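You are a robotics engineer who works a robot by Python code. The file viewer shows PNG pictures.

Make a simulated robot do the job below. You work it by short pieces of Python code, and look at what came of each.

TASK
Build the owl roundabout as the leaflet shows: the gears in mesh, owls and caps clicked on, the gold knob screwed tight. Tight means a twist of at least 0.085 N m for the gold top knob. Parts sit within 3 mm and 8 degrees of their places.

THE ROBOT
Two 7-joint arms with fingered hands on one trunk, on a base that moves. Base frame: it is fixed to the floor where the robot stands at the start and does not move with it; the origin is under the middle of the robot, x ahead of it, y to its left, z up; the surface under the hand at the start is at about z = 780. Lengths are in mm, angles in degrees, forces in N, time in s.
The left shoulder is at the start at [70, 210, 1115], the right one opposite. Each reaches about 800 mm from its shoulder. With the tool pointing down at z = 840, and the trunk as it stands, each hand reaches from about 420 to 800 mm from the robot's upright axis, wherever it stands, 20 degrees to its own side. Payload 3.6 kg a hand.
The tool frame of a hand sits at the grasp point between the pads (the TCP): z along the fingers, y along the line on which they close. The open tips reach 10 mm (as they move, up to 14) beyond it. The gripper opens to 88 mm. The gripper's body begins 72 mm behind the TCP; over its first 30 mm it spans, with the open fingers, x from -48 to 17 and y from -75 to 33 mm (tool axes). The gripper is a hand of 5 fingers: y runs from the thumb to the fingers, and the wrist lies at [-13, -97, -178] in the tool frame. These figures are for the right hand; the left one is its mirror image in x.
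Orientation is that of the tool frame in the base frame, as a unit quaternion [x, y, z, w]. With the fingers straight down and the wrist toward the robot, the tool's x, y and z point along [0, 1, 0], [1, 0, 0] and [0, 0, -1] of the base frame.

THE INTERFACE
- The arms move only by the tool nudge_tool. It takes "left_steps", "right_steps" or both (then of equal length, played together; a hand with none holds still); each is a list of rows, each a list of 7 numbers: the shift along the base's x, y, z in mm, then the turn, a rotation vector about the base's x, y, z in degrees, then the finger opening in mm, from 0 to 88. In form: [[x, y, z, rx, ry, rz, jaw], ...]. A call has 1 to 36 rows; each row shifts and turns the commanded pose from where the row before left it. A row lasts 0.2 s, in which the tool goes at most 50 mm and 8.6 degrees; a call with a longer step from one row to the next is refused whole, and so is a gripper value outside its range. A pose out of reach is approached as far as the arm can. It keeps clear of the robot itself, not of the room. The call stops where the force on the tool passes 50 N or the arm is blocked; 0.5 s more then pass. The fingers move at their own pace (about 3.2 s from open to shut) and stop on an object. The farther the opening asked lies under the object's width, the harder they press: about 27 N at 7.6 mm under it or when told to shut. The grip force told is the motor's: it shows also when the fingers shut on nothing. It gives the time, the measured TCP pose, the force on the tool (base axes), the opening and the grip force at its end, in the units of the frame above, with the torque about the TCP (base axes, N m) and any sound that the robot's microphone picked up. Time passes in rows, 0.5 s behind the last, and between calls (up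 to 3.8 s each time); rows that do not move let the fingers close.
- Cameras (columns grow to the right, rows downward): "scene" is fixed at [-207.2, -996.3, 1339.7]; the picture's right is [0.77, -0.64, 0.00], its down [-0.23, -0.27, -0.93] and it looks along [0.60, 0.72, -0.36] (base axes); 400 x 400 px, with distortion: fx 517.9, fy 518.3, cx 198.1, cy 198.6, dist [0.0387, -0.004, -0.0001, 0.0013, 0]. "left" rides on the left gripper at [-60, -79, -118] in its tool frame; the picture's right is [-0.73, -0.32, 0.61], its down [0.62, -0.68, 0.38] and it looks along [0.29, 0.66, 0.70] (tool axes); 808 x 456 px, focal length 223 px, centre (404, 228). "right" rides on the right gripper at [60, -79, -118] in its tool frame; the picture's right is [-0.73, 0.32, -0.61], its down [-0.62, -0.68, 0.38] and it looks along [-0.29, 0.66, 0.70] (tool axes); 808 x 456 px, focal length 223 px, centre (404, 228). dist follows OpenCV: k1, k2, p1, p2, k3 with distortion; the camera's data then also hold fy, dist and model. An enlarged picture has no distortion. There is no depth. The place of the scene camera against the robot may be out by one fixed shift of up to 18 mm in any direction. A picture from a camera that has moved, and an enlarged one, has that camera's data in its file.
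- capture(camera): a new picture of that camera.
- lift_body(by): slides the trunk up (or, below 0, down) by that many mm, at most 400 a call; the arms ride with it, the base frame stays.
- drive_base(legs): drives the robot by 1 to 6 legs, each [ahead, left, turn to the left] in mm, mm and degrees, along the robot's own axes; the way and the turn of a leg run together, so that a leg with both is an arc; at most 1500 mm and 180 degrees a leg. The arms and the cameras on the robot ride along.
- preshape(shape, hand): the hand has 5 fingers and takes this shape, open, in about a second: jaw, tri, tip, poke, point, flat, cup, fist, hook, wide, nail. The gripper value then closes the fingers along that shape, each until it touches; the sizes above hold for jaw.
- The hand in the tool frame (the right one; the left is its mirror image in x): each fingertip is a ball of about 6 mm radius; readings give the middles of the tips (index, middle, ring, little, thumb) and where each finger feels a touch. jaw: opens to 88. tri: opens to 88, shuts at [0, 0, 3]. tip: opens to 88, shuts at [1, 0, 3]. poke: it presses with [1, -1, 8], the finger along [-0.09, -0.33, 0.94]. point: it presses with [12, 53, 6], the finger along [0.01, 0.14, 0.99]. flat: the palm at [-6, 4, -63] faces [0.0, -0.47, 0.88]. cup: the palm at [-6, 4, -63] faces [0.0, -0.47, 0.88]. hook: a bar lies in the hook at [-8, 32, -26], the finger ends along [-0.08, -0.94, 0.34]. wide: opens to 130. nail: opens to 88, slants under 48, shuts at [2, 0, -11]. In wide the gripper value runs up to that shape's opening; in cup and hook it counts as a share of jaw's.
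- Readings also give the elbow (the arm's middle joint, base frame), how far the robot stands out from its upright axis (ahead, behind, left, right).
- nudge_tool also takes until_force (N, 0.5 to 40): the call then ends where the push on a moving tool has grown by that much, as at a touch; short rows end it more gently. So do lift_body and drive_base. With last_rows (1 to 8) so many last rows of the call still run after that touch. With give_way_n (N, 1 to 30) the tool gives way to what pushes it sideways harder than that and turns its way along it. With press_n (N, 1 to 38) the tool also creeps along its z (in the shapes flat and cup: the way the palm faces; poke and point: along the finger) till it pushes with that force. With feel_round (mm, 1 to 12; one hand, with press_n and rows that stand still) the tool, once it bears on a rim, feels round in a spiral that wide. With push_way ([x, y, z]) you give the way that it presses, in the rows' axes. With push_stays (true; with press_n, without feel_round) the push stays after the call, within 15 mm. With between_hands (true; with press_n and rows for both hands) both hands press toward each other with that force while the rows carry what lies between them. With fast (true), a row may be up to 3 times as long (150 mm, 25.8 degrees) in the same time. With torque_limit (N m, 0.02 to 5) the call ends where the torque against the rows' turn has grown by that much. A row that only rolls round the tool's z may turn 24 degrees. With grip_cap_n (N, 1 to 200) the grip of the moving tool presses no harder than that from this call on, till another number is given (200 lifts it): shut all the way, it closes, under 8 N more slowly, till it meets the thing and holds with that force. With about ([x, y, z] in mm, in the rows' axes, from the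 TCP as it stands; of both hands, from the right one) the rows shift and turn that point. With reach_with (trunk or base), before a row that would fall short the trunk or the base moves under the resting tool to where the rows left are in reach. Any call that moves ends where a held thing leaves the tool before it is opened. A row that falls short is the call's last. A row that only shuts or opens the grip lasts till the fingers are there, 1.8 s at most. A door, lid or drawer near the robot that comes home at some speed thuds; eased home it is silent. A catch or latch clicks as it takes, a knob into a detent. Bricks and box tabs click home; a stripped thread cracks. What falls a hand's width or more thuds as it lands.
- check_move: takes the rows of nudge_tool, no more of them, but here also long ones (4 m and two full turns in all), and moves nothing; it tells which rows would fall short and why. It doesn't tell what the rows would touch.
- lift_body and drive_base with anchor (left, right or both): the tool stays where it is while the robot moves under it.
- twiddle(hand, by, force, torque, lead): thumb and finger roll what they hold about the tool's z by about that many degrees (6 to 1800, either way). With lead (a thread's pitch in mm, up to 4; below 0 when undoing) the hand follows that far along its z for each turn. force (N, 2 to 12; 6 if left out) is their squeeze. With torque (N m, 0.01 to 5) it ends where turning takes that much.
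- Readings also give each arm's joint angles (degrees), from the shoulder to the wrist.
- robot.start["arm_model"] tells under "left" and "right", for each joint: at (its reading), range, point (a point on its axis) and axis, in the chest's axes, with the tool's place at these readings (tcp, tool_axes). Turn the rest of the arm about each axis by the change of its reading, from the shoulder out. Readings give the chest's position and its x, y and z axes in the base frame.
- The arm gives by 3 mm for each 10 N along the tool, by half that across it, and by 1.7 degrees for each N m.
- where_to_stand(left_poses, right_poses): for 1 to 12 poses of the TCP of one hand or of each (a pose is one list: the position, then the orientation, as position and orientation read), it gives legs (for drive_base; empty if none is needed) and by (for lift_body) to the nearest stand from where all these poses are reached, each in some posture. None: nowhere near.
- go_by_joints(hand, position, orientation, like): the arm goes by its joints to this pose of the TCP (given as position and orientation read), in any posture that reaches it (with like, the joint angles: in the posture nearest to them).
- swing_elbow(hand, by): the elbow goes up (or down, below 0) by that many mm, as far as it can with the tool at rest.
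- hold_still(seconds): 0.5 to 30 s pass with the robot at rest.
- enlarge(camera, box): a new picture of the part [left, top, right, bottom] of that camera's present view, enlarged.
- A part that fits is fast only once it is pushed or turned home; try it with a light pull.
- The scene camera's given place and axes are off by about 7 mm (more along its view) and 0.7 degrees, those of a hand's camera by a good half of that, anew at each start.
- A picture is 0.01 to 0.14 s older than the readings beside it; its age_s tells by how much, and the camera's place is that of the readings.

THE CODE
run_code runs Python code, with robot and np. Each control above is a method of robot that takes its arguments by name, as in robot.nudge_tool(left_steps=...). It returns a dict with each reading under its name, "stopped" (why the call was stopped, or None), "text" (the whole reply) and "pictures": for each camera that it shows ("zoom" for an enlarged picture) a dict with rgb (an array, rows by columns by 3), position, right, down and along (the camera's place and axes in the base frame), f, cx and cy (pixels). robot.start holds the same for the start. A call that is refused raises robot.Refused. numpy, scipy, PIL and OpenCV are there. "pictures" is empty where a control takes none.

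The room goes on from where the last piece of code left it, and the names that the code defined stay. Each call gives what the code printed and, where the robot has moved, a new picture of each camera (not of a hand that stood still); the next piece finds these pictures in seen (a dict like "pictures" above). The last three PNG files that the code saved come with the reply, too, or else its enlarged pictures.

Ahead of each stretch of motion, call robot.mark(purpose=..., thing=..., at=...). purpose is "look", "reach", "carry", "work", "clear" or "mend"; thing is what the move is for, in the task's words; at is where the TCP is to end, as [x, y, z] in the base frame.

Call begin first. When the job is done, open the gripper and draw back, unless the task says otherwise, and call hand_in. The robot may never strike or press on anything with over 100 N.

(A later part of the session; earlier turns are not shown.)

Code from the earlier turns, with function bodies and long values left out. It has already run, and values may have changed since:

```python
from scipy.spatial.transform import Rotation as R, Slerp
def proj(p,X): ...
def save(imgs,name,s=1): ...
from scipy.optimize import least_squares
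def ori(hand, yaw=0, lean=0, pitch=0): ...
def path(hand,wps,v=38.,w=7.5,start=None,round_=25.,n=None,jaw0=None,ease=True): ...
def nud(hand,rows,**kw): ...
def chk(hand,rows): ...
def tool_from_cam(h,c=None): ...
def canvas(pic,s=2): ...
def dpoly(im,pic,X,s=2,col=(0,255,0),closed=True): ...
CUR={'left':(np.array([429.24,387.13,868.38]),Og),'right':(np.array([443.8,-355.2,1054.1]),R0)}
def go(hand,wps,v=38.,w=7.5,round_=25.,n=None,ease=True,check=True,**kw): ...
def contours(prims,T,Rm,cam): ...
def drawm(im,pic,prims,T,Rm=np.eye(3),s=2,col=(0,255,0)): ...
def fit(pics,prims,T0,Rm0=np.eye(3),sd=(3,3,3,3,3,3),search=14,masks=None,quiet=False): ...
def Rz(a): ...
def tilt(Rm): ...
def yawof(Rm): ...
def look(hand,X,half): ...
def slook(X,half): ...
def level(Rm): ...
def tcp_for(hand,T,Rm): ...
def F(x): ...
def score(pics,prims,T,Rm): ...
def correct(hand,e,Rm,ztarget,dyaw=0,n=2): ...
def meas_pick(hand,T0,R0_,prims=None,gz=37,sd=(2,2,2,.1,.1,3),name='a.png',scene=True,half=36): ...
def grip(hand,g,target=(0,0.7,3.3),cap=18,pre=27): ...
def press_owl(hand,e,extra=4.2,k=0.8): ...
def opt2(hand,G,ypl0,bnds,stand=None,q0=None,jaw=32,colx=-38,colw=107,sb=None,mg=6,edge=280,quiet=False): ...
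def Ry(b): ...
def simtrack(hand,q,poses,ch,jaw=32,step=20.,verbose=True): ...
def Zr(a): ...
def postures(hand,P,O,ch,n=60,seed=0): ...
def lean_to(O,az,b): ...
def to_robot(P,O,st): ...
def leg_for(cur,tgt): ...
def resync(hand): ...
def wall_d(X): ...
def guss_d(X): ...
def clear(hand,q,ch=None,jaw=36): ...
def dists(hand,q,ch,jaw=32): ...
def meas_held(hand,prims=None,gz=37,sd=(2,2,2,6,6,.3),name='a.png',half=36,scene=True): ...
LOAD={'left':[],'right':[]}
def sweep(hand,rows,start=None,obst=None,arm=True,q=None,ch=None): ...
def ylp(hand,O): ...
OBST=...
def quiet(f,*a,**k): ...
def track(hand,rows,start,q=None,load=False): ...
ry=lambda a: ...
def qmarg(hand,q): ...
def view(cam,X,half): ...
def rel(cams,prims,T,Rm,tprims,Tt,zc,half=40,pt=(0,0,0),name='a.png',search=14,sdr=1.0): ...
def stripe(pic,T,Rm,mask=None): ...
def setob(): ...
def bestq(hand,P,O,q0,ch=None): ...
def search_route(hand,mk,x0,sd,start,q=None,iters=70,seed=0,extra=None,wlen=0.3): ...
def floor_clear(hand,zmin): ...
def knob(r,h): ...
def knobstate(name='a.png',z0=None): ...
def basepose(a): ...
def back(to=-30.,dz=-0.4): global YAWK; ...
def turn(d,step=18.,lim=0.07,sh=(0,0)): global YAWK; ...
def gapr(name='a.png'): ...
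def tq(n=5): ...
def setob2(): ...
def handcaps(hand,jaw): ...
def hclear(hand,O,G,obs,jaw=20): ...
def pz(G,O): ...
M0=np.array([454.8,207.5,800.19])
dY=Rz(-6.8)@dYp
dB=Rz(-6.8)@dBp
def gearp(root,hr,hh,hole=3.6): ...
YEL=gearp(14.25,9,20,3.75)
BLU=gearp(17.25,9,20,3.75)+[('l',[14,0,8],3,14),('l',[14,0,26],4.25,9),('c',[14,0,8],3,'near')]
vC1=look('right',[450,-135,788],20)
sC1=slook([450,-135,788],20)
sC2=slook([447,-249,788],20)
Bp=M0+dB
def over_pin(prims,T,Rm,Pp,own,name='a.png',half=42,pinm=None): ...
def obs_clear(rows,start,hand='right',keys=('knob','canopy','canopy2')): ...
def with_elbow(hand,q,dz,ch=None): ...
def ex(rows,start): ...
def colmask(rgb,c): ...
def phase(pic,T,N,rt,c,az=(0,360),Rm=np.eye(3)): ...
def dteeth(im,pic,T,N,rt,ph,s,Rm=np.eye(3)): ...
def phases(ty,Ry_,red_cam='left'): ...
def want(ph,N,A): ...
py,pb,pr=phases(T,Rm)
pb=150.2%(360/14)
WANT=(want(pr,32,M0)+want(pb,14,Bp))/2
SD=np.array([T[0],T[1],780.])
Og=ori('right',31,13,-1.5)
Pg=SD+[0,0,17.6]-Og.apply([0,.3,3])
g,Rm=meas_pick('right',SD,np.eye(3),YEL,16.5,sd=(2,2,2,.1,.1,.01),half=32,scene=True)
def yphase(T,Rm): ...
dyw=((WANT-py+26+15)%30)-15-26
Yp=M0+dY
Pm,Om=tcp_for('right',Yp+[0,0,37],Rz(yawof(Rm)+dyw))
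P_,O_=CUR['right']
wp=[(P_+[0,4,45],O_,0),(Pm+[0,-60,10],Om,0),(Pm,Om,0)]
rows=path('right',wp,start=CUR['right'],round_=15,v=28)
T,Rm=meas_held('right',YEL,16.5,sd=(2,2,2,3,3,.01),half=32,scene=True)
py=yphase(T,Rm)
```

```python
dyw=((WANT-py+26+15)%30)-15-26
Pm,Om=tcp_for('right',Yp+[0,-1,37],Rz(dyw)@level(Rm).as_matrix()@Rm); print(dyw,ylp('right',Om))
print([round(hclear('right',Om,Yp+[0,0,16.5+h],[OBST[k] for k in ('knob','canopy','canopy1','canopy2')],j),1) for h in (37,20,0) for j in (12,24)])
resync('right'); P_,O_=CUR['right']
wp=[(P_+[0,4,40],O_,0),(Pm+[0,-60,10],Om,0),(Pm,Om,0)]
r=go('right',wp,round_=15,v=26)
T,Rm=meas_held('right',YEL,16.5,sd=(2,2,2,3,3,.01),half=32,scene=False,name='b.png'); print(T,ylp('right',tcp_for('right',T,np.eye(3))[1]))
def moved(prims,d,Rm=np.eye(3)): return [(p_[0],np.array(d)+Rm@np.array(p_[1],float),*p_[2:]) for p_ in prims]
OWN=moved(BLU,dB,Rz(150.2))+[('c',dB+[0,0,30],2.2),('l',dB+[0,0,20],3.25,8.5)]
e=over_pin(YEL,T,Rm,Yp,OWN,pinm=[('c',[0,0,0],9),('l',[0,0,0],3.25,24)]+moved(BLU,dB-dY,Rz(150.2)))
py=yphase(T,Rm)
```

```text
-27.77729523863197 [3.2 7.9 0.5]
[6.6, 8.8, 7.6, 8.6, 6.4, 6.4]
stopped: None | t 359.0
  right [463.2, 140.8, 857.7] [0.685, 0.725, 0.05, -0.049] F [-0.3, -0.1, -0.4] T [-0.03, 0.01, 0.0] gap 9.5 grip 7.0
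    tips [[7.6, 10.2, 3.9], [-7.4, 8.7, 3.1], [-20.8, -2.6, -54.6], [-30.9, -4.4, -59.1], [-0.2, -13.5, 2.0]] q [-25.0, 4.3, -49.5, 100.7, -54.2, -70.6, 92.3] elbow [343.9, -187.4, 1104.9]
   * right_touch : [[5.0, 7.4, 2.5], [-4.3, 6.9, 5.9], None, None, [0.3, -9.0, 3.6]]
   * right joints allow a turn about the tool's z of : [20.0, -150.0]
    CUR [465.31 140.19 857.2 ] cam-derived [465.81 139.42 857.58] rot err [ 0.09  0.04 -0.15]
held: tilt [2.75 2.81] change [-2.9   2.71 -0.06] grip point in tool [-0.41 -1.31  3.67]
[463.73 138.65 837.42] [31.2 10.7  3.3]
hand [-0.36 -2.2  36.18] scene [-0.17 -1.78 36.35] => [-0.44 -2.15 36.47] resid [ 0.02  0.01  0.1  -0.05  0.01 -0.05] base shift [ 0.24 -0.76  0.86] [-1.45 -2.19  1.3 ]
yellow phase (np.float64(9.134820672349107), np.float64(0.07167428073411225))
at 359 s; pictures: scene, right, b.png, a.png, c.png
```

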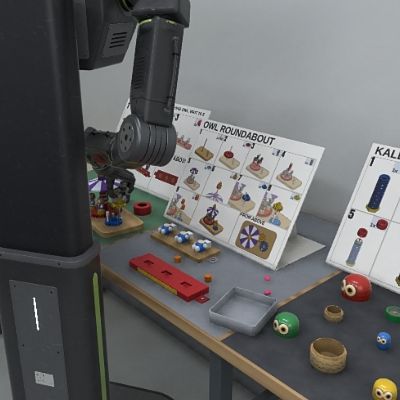

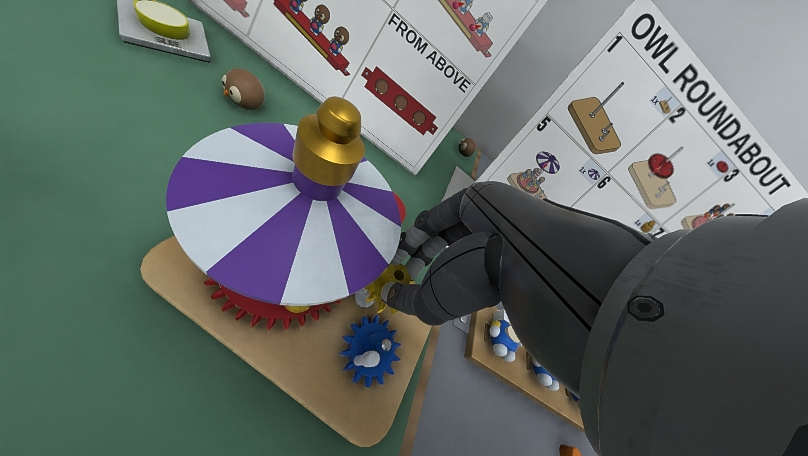

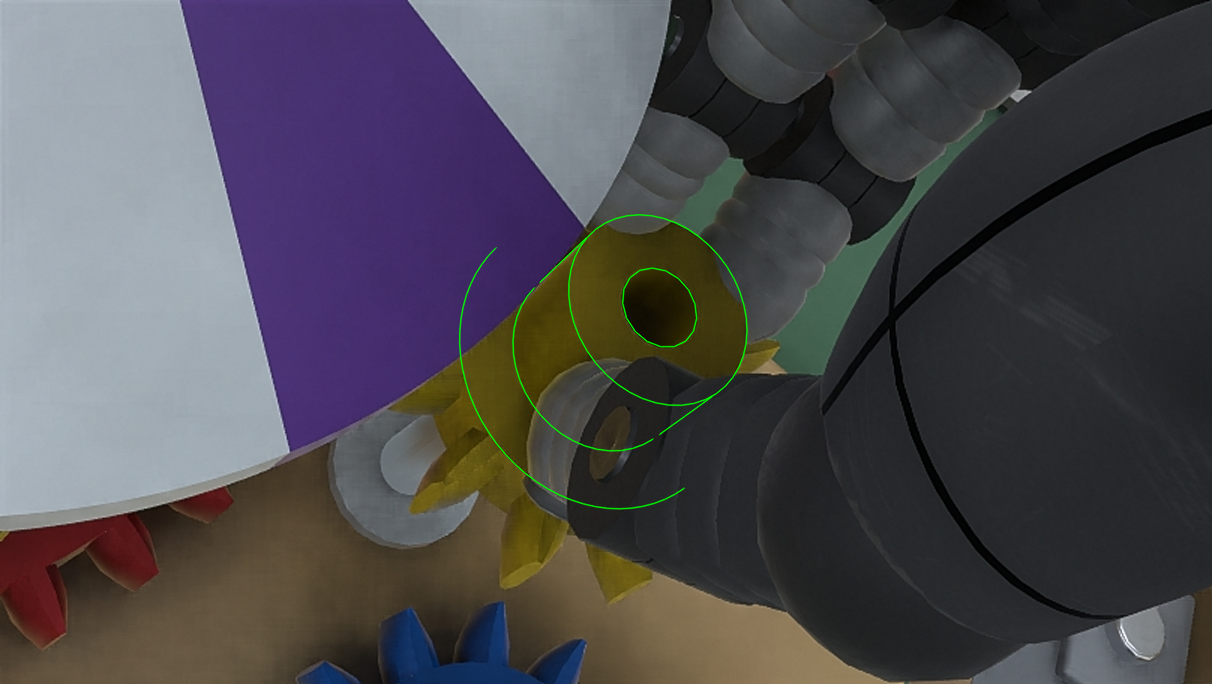

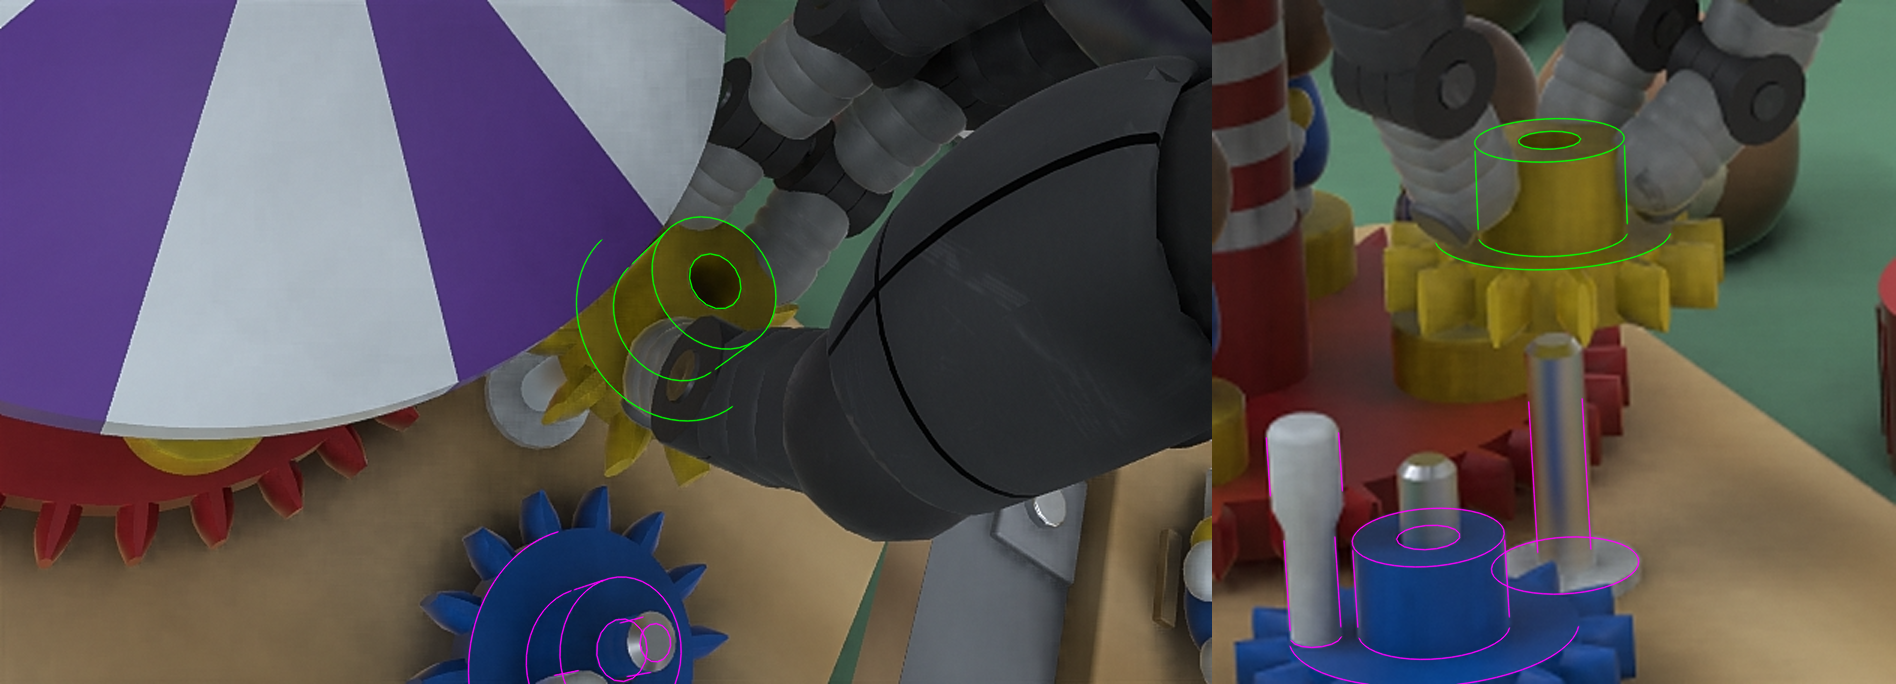

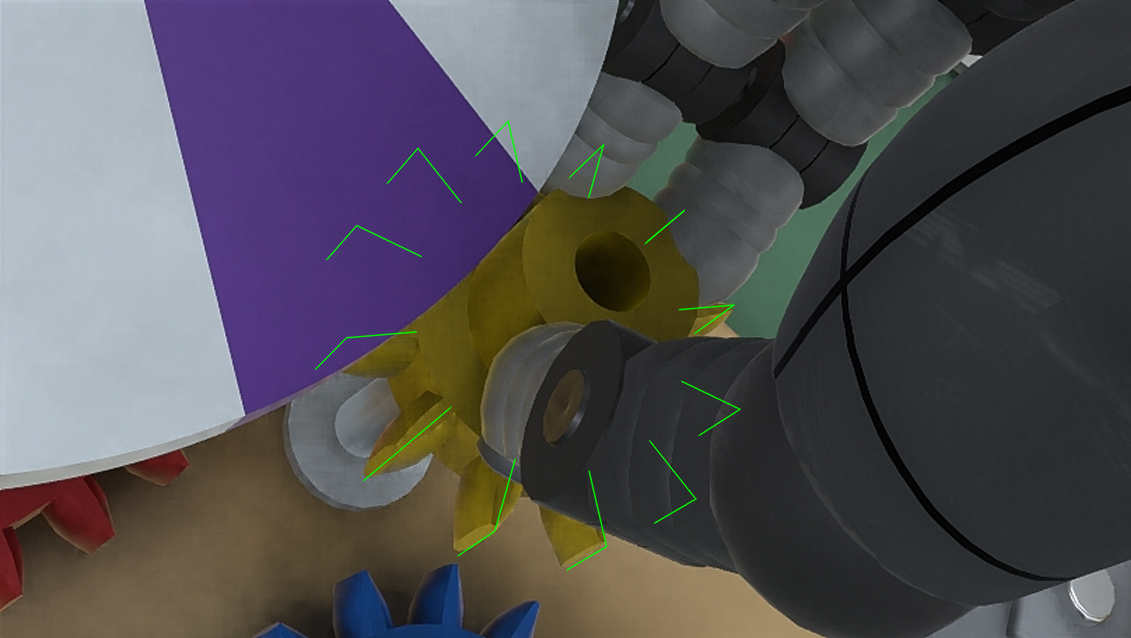

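```python
vy=look('right',T+[0,0,10],24); sy=slook(T+[0,0,8],24)
def bright(p): q_=dict(p); q_['rgb']=(255*(p['rgb']/255.)**0.6).astype(np.uint8); return q_
a=canvas(bright(vy),2); b=canvas(bright(sy),2.28)
save([a[:912,300:1300],b[:912]],'a.png')
```

```text
at 359 s; pictures: a.png
```

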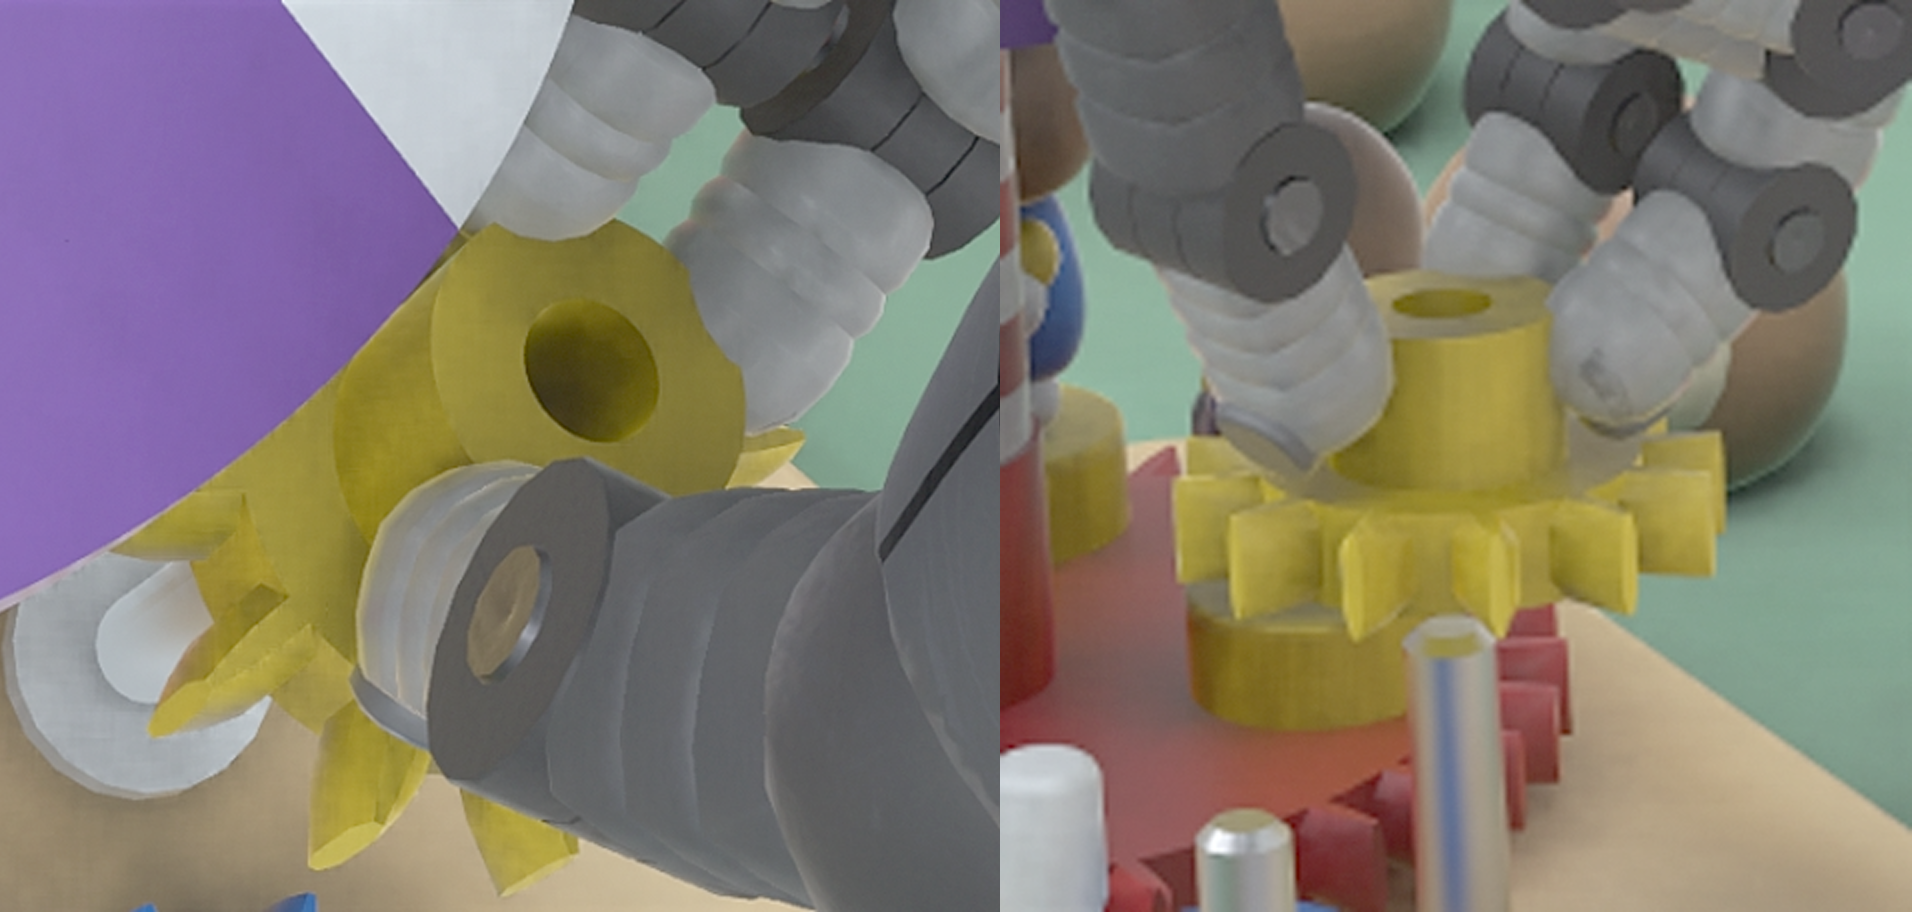

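```python
hp=[((153,733),0),((193,681),8),((315,868),0),((376,823),8),((503,894),0),((572,852),8),((803,433),8)]; hp=[(np.array([u+300,v_])/2,z) for (u,v_),z in hp]
spts=[(176,478,182,581),(231,514,237,615),(349,535,355,637),(495,535,500,635),(630,511,633,611),(707,472,711,574),(719,433,723,534)]
spp=[(np.array(s[:2])/2.28,8) for s in spts]+[(np.array(s[2:])/2.28,0) for s in spts]
def tipX(k,z,ph): return np.array([20.9*np.cos(np.radians(ph+30*k)),20.9*np.sin(np.radians(ph+30*k)),z])
def assign(pic,pts,ks): return [(u,min(ks,key=lambda k:np.linalg.norm(proj(pic,T+tipX(k,z,8))+off-u)),z) for u,z in pts]
hc=np.array([892,371])/2; scc=np.array([441,302])/2.28
off=hc-proj(vy,T+Rm@[0,0,20]); A1=assign(vy,hp,range(12)); off=scc-proj(sy,T+Rm@[0,0,20]); A2=assign(sy,spp,range(5,12))
def f(x,use=(1,1)):
    Rr=R.from_rotvec([x[3],x[4],0],degrees=True); out=[]
    for pic,A_,c_,sh,w_ in ((vy,A1,hc,np.zeros(2),use[0]),(sy,A2,scc,x[6:8],use[1])):
        out+=[w_*(proj(pic,x[:3]+Rr.apply(tipX(k,z,x[5])))+sh-u) for u,k,z in A_]+[2*w_*(proj(pic,x[:3]+Rr.apply([0,0,20]))+sh-c_)]
    return np.concatenate(out+[1e-3*x[6:8]])
for use in ((1,0),(0,1),(1,1)):
    s=least_squares(f,np.r_[T,0,0,8,0,0],args=(use,)); Rr=R.from_rotvec([s.x[3],s.x[4],0],degrees=True).as_matrix(); print(use,s.x[:3],'tilt',tilt(Rr),'phase',s.x[5].round(1),'rms',np.sqrt((s.fun**2).mean()).round(2))
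print([k for _,k,_ in A1],[k for _,k,_ in A2])
Ty=s.x[:3]; phy=s.x[5]
Tw,_=fit(vy,[('c',[0,0,0],9),('c',[0,0,0],3.25,'near')],Yp,np.eye(3),sd=(2,2,1,.01,.01,.01),search=20); print(Tw-Yp, Ty-Tw)
```

```text
(1, 0) [464.76 138.26 836.  ] tilt [2.11 2.88] phase 8.2 rms 1.14
(0, 1) [566.25 113.77 937.95] tilt [-0.54  0.62] phase 4.5 rms 0.5
(1, 1) [464.72 138.18 835.75] tilt [2.78 3.02] phase 8.1 rms 1.48
[5, 5, 6, 6, 7, 7, 10] [5, 6, 7, 8, 9, 10, 11, 5, 6, 7, 8, 9, 10, 11]
fit: shift [[9.0, -1.0]] d [ 0.79 -0.97  0.1  -0.   -0.    0.  ] +- [0.21 0.12 0.54 0.01 0.01 0.01] inl 29 / 53
[ 0.79 -0.97  0.1 ] [-0.07 -2.39 35.47]
at 359 s; pictures: none, as the robot has not moved
```

```python
r=correct('right',np.array([-0.25,-2.1,36.0]),Rm,32.3,dyaw=-0.3)
T,Rm=meas_held('right',YEL,16.5,sd=(1,1,1,1.5,1.5,.01),half=32,scene=False,name='b.png'); print(T,ylp('right',CUR['right'][1]))
e=over_pin(YEL,T,Rm,Yp,OWN,pinm=[('c',[0,0,0],9),('l',[0,0,0],3.25,24)]+moved(BLU,dB-dY,Rz(150.2)))
```

```text
stopped: None | t 359.8
  right [465.4, 141.6, 852.5] [0.682, 0.725, 0.083, -0.048] F [-0.2, -0.1, -0.4] T [0.01, 0.02, 0.01] gap 7.9 grip 8.1
    tips [[7.2, 10.1, 4.0], [-7.4, 8.7, 3.1], [-20.8, -2.6, -54.6], [-30.9, -4.4, -59.1], [0.4, -13.2, 4.0]] q [-25.2, 5.1, -50.5, 98.7, -58.2, -67.9, 97.6] elbow [345.3, -189.2, 1105.8]
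   * right_touch : [[3.7, 6.7, 3.0], [-5.3, 6.6, 6.7], None, None, [-0.3, -9.3, 3.1]]
   * right joints allow a turn about the tool's z of : [20.0, -160.0]
    CUR [464.59 141.29 853.59] cam-derived [465.42 141.65 854.04] rot err [0.05 0.26 0.21]
held: tilt [-0.17  0.7 ] change [-0.65 -0.39 -0.01] grip point in tool [-0.11 -1.57  3.49]
[464.05 141.92 834.02] [ 2.8 10.6  3.4]
hand [-0.31 -0.   32.46] scene [-0.14 -0.14 32.41] => [-0.17 -0.06 32.35] resid [ 0.08 -0.03  0.   -0.06  0.02 -0.03] base shift [0.33 0.43 1.4 ] [-1.41 -2.12  1.26]
at 360 s; pictures: scene, right, b.png, a.png
```

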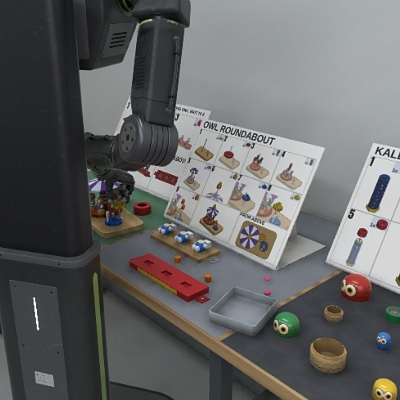

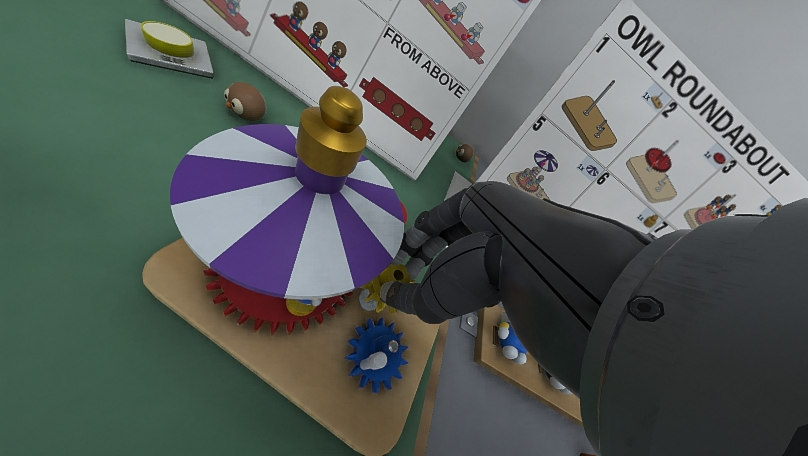

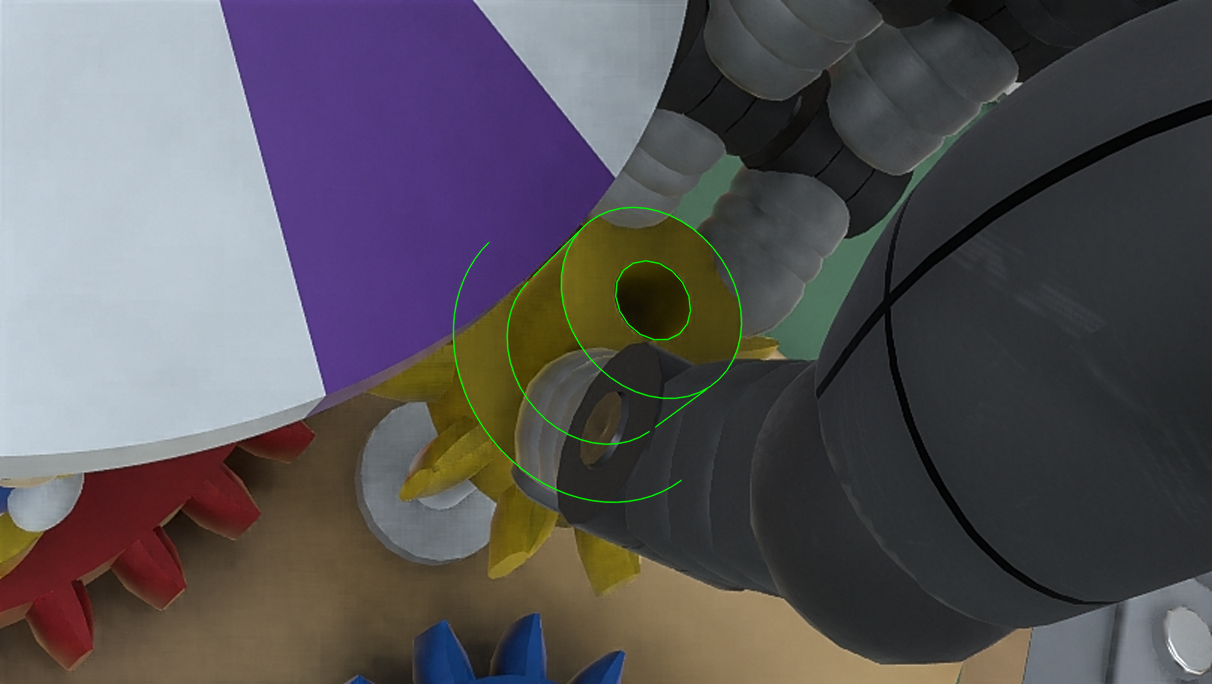

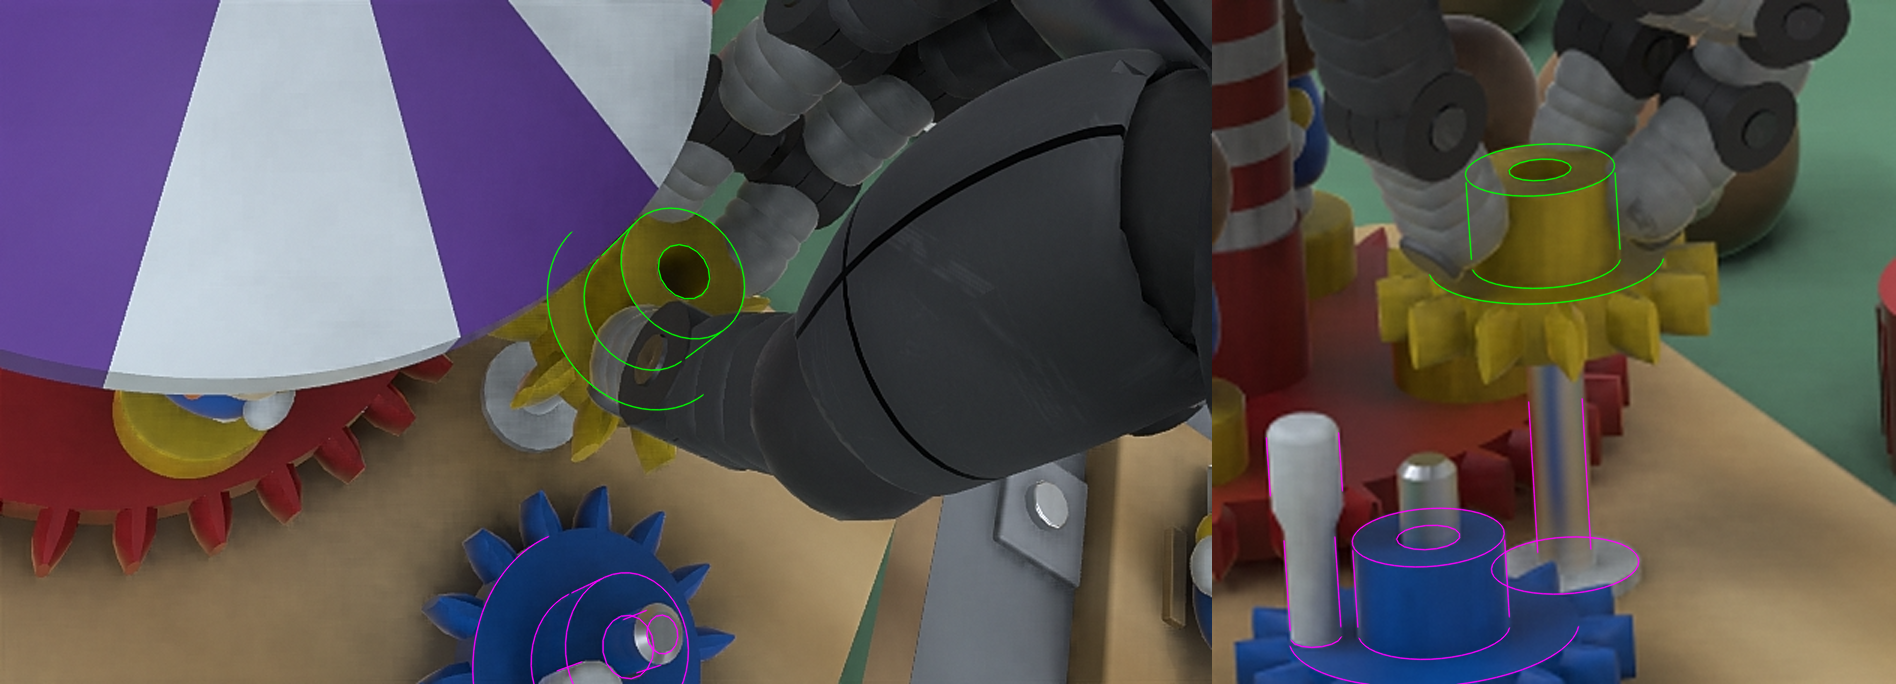

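```python
rows=[[0,0,-2,0,0,0,0],[0,0,-2,0,0,0,0],[0,0,-3,0,0,0,0]]+[[0,0,-5,0,0,0,0]]*3+[[0,0,-2.5,0,0,0,0]]*4+[[0,0,-1.5,0,0,0,0]]
r=nud('right',rows,until_force=3.5); resync('right'); print(CUR['right'][0])
save([canvas(bright(look('right',Yp+[-12,-5,10],40)),1.5),canvas(bright(slook(Yp+[-10,-5,18],40)),1.71)[:684]],'a.png')
```

```text
stopped: None | t 362.7
  right [465.7, 140.8, 820.2] [0.682, 0.725, 0.083, -0.048] F [0.6, -0.2, -0.5] T [-0.01, 0.02, -0.03] gap 8.4 grip 8.6
    tips [[7.2, 10.1, 4.0], [-7.6, 8.8, 2.7], [-20.8, -2.6, -54.6], [-30.9, -4.4, -59.1], [-1.4, -13.2, 2.9]] q [-23.3, 4.0, -49.8, 90.8, -59.4, -64.1, 102.7] elbow [349.1, -183.1, 1097.3]
   * right_touch : [[4.4, 6.8, 3.0], [-4.4, 6.6, 5.2], None, None, [-1.1, -9.4, 3.0]]
   * right joints allow a turn about the tool's z of : [20.0, -160.0]
[465.39 141.66 820.41]
at 363 s; pictures: scene, right, a.png
```

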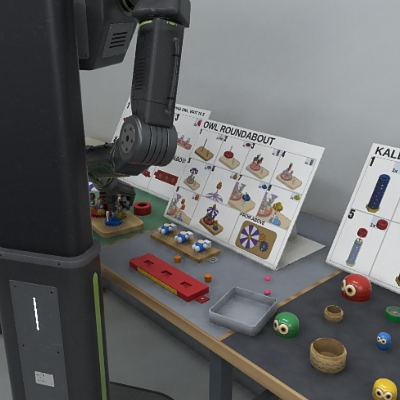

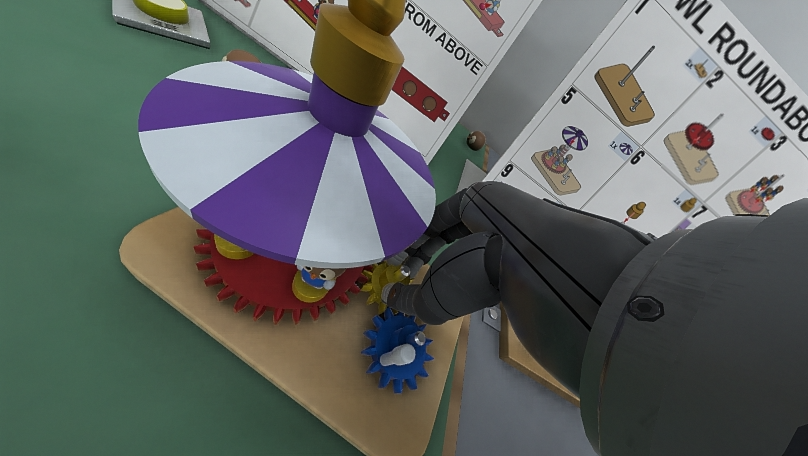

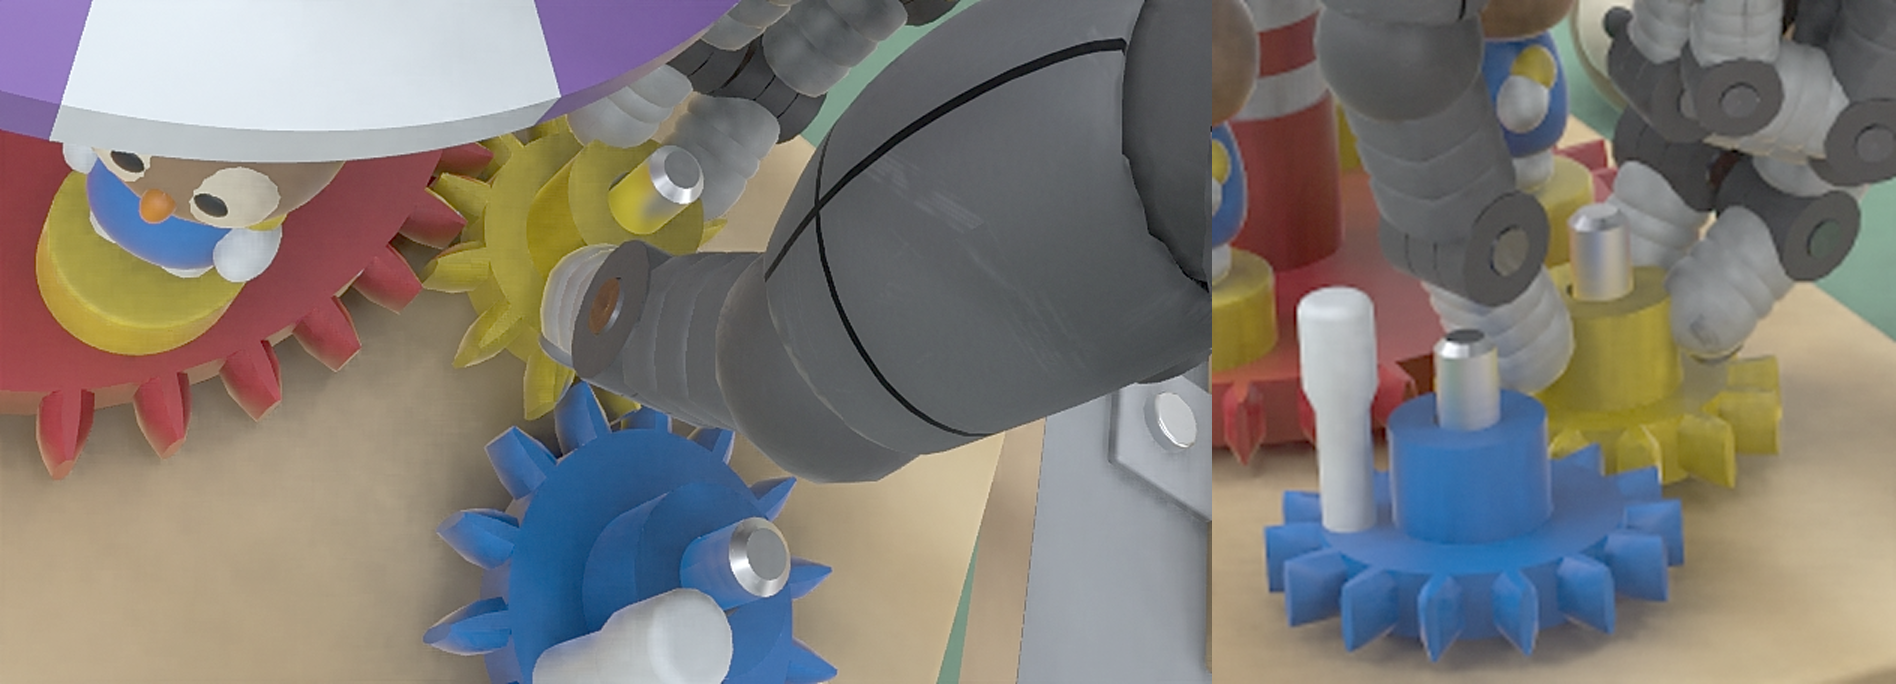

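```python
def capm(r,h): return [('c',[0,0,0],r,'near'),('l',[0,0,0],r,h-1.5),('c',[0,0,h-0.45],r-0.45,'far')]
out=[]
for r_ in (8,8.25,8.5,9):
  for h_ in (12,13,13.5,14,15):
    m=capm(r_,h_); s_=0; Tk=[]
    for p,c in ((vC1,(450,-135)),(sC1,(450,-135)),(sC2,(447,-249))):
        T_,R_=fit(p,m,[c[0],c[1],780.5],np.eye(3),sd=(4,4,.7,.01,.01,.01),search=35,quiet=True); s_+=score([p],m,T_,R_)/sum(len(x) for x in contours(m,T_,R_,p['position'])); Tk.append(T_.round(1))
    out.append((round(s_,2),r_,h_,Tk))
out.sort(key=lambda x:-x[0]); print(*out[:4],sep='\n')
_,CR,CH,Tk=out[0]; CAP=capm(CR,CH); ims=[]
for p,T_ in zip((vC1,sC1,sC2),Tk):
    im=canvas(p,1.5); drawm(im,p,CAP,T_,s=1.5); w=im.shape[1]; ims.append(im[:600,w//2-300:w//2+300])
save(ims,'a.png')
s_=slook([445,-190,785],100); im=canvas(s_,2.2)
for x in (400,420,440,460,480,500): dpoly(im,s_,np.array([[x,-80,780],[x,-300,780.]]),2.2,(0,255,0),False)
save(im,'b.png')
```

```text
(np.float64(8.86), 8, 14, [array([ 452.5, -135.4,  780.7]), array([ 453.7, -133.4,  779.8]), array([ 451.4, -246.6,  779.6])])
(np.float64(8.71), 8, 13.5, [array([ 452.5, -135.9,  781.6]), array([ 452.5, -134.9,  781. ]), array([ 450.1, -248.1,  780.9])])
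(np.float64(7.88), 8.25, 13.5, [array([ 452.6, -134. ,  778.6]), array([ 453.2, -134. ,  780.5]), array([ 450.6, -247.8,  780.7])])
(np.float64(7.27), 8.25, 13, [array([ 452.5, -134.7,  779.9]), array([ 453. , -134.1,  780.9]), array([ 450.7, -247.1,  780.7])])
at 363 s; pictures: a.png, b.png
```

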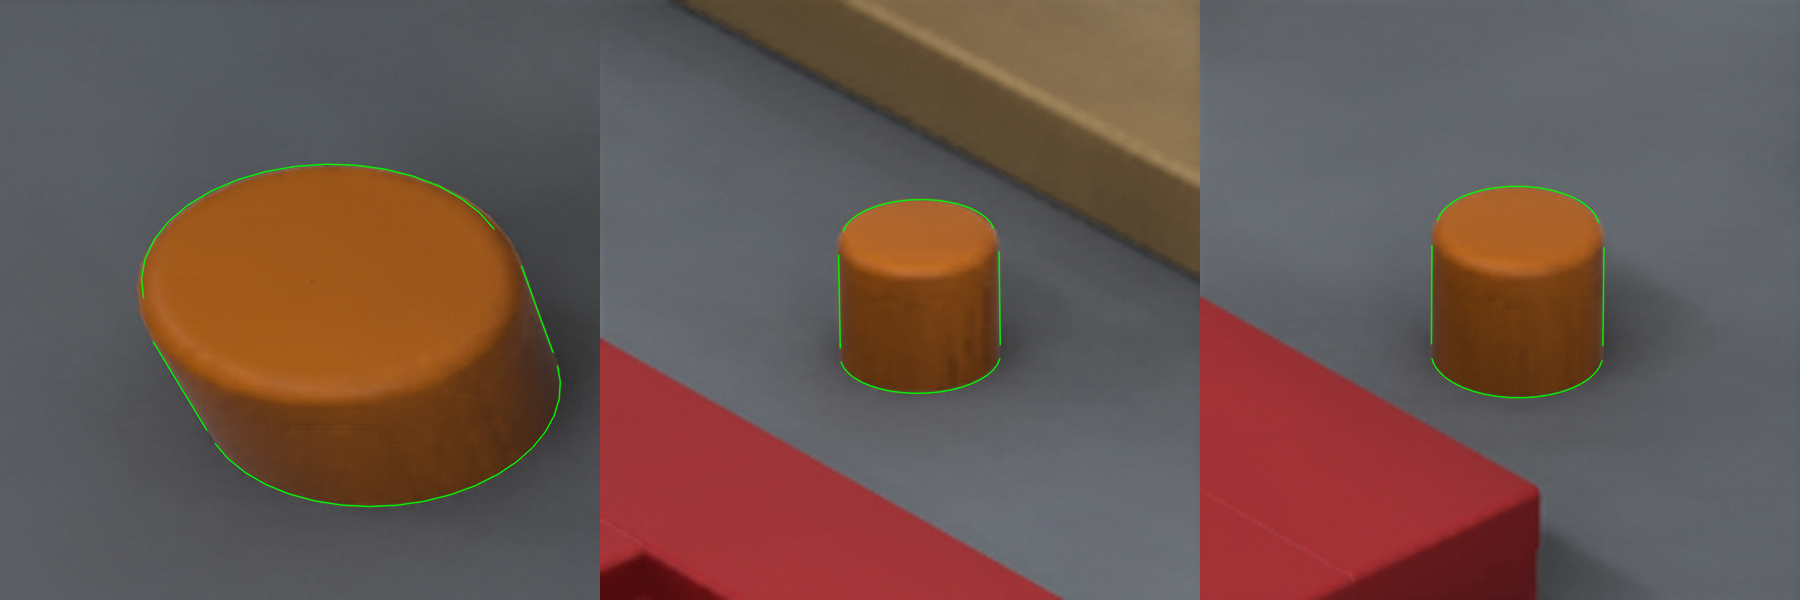

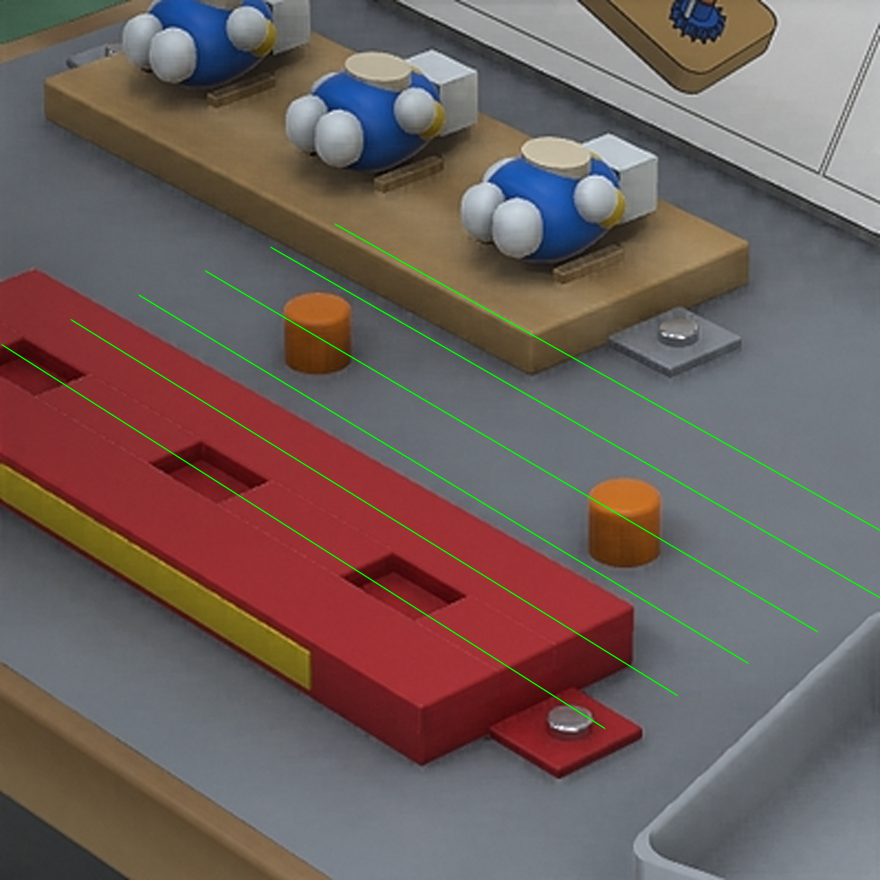

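```python
CAP=capm(8,14); C1=np.array([453,-134.5,780.]); C2=np.array([451,-247.2,780.]); LOAD['right']=[]
OBST['yhub']=(Yp[:2],9,820.2); OBST['yel']=(Yp[:2],21,808.3)
P_,O_=CUR['right']; OC1=ori('right',40,8,-1.5); PC1=C1+[0,0,8.2]-OC1.apply([0,.3,3])
wp=[(P_+[0,-1,30],O_,24),(P_+[0,-55,45],O_,26),(PC1+[0,12,62],OC1,26),(PC1+[0,0,24],OC1,26)]
rows=path('right',wp,start=CUR['right'],round_=12,v=32,jaw0=24); sweep('right',rows)
if chk('right',rows+[[0,0,-24,0,0,0,26]]):
    robot.mark(purpose="clear",thing="yellow gear",at=[float(x) for x in P_+[0,-55,45]])
    r=nud('right',[[0,0,0,0,0,0,24]])
    robot.mark(purpose="reach",thing="first orange cap",at=[float(x) for x in PC1])
    r=go('right',wp,round_=12,v=32)
    g,Rm=meas_pick('right',C1,np.eye(3),CAP,8.2,sd=(2,2,1.5,.1,.1,.01),half=26,scene=False)
    s_=slook(Yp+[-12,-10,15],42); GG=moved(BLU,dB-dY,Rz(150.2)); Tb,_=fit(s_,GG,Yp,np.eye(3),sd=(1,1,1,.01,.01,.01)); Ta,Ra=fit(s_,YEL,Tb,np.eye(3),sd=(.3,.3,2,.5,.5,.01)); print('yellow rel',Ta-Tb); save(canvas(bright(s_),2),'b.png')
```

```text
{'knob': (44.5, 0, 0.0), 'canopy': (8.7, 10, 0.0), 'canopy1': (16.4, 10, 0.0), 'canopy2': (30.4, 10, 0.0), 'red': (10.2, 0, 0.0), 'owls': (14.3, 0, 0.0), 'pinY': (5.2, 2, 1.0), 'pinB': (6.9, 5, 0.0), 'handle': (7.5, 5, 0.3), 'bhub': (7.3, 5, 0.0), 'blue': (1.8, 2, 0.0), 'yhub': (-0.5, 2, 0.0), 'yel': (1.2, 2, 0.0)} q end [-43.  53. -47. 105. -70. -34. 118.] elbow [ 456. -386. 1230.] ik err 0.2 limit (14, 6, 2.0)
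14 rows: every row is in reach
stopped: None | t 364.2
  right [465.2, 141.0, 819.9] [0.682, 0.725, 0.083, -0.048] F [0.2, 0.3, -0.6] T [-0.01, -0.01, -0.01] gap 22.6 grip 0.0
    tips [[7.3, 17.7, 3.4], [-6.7, 19.2, 3.8], [-21.1, -6.3, -47.4], [-31.2, -7.0, -52.9], [-0.3, -19.2, 3.1]] q [-23.3, 3.9, -49.8, 90.6, -59.4, -64.1, 102.8] elbow [349.1, -183.1, 1097.3]
   * left_mean force : [0.04, -0.12, 0.11]
   * right_mean force : [-0.05, -0.04, 0.17]
   * right joints allow a turn about the tool's z of : [20.0, -160.0]
stopped: None | t 368.2
  right [452.4, -136.4, 815.0] [0.426, 0.902, 0.02, -0.067] F [0.0, 1.1, 0.4] T [0.01, -0.01, -0.02] gap 23.0 grip 0.1
    tips [[7.3, 17.7, 3.4], [-6.7, 19.2, 3.8], [-21.1, -5.0, -46.9], [-31.4, -6.7, -52.3], [-0.7, -20.1, 3.6]] q [-43.1, 52.7, -48.3, 104.6, -70.4, -35.3, 118.7] elbow [456.8, -385.9, 1226.0]
   * right joints allow a turn about the tool's z of : [120.0, -110.0]
    CUR [ 453.1  -134.96  815.18] cam-derived [ 452.48 -136.26  814.5 ] rot err [-0.01 -0.23 -0.64]
seen at [ 452.76 -136.41  780.68] tilt [-0.   -0.01] yaw 0.0 grip point in tool [-3.79  0.72 25.33]
fit: shift [[-1.0, -1.0]] d [-0.09  0.24  0.24  0.    0.   -0.  ] +- [0.41 0.73 0.36 0.01 0.01 0.01] inl 148 / 190
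fit: shift [[-1.0, -1.0]] d [-0.17  0.11  0.25  0.07 -0.1   0.  ] +- [0.17 0.26 0.13 0.24 0.24 0.01] inl 108 / 138
yellow rel [-0.17  0.11  0.25]
at 368 s; pictures: scene, right, a.png, b.png
```

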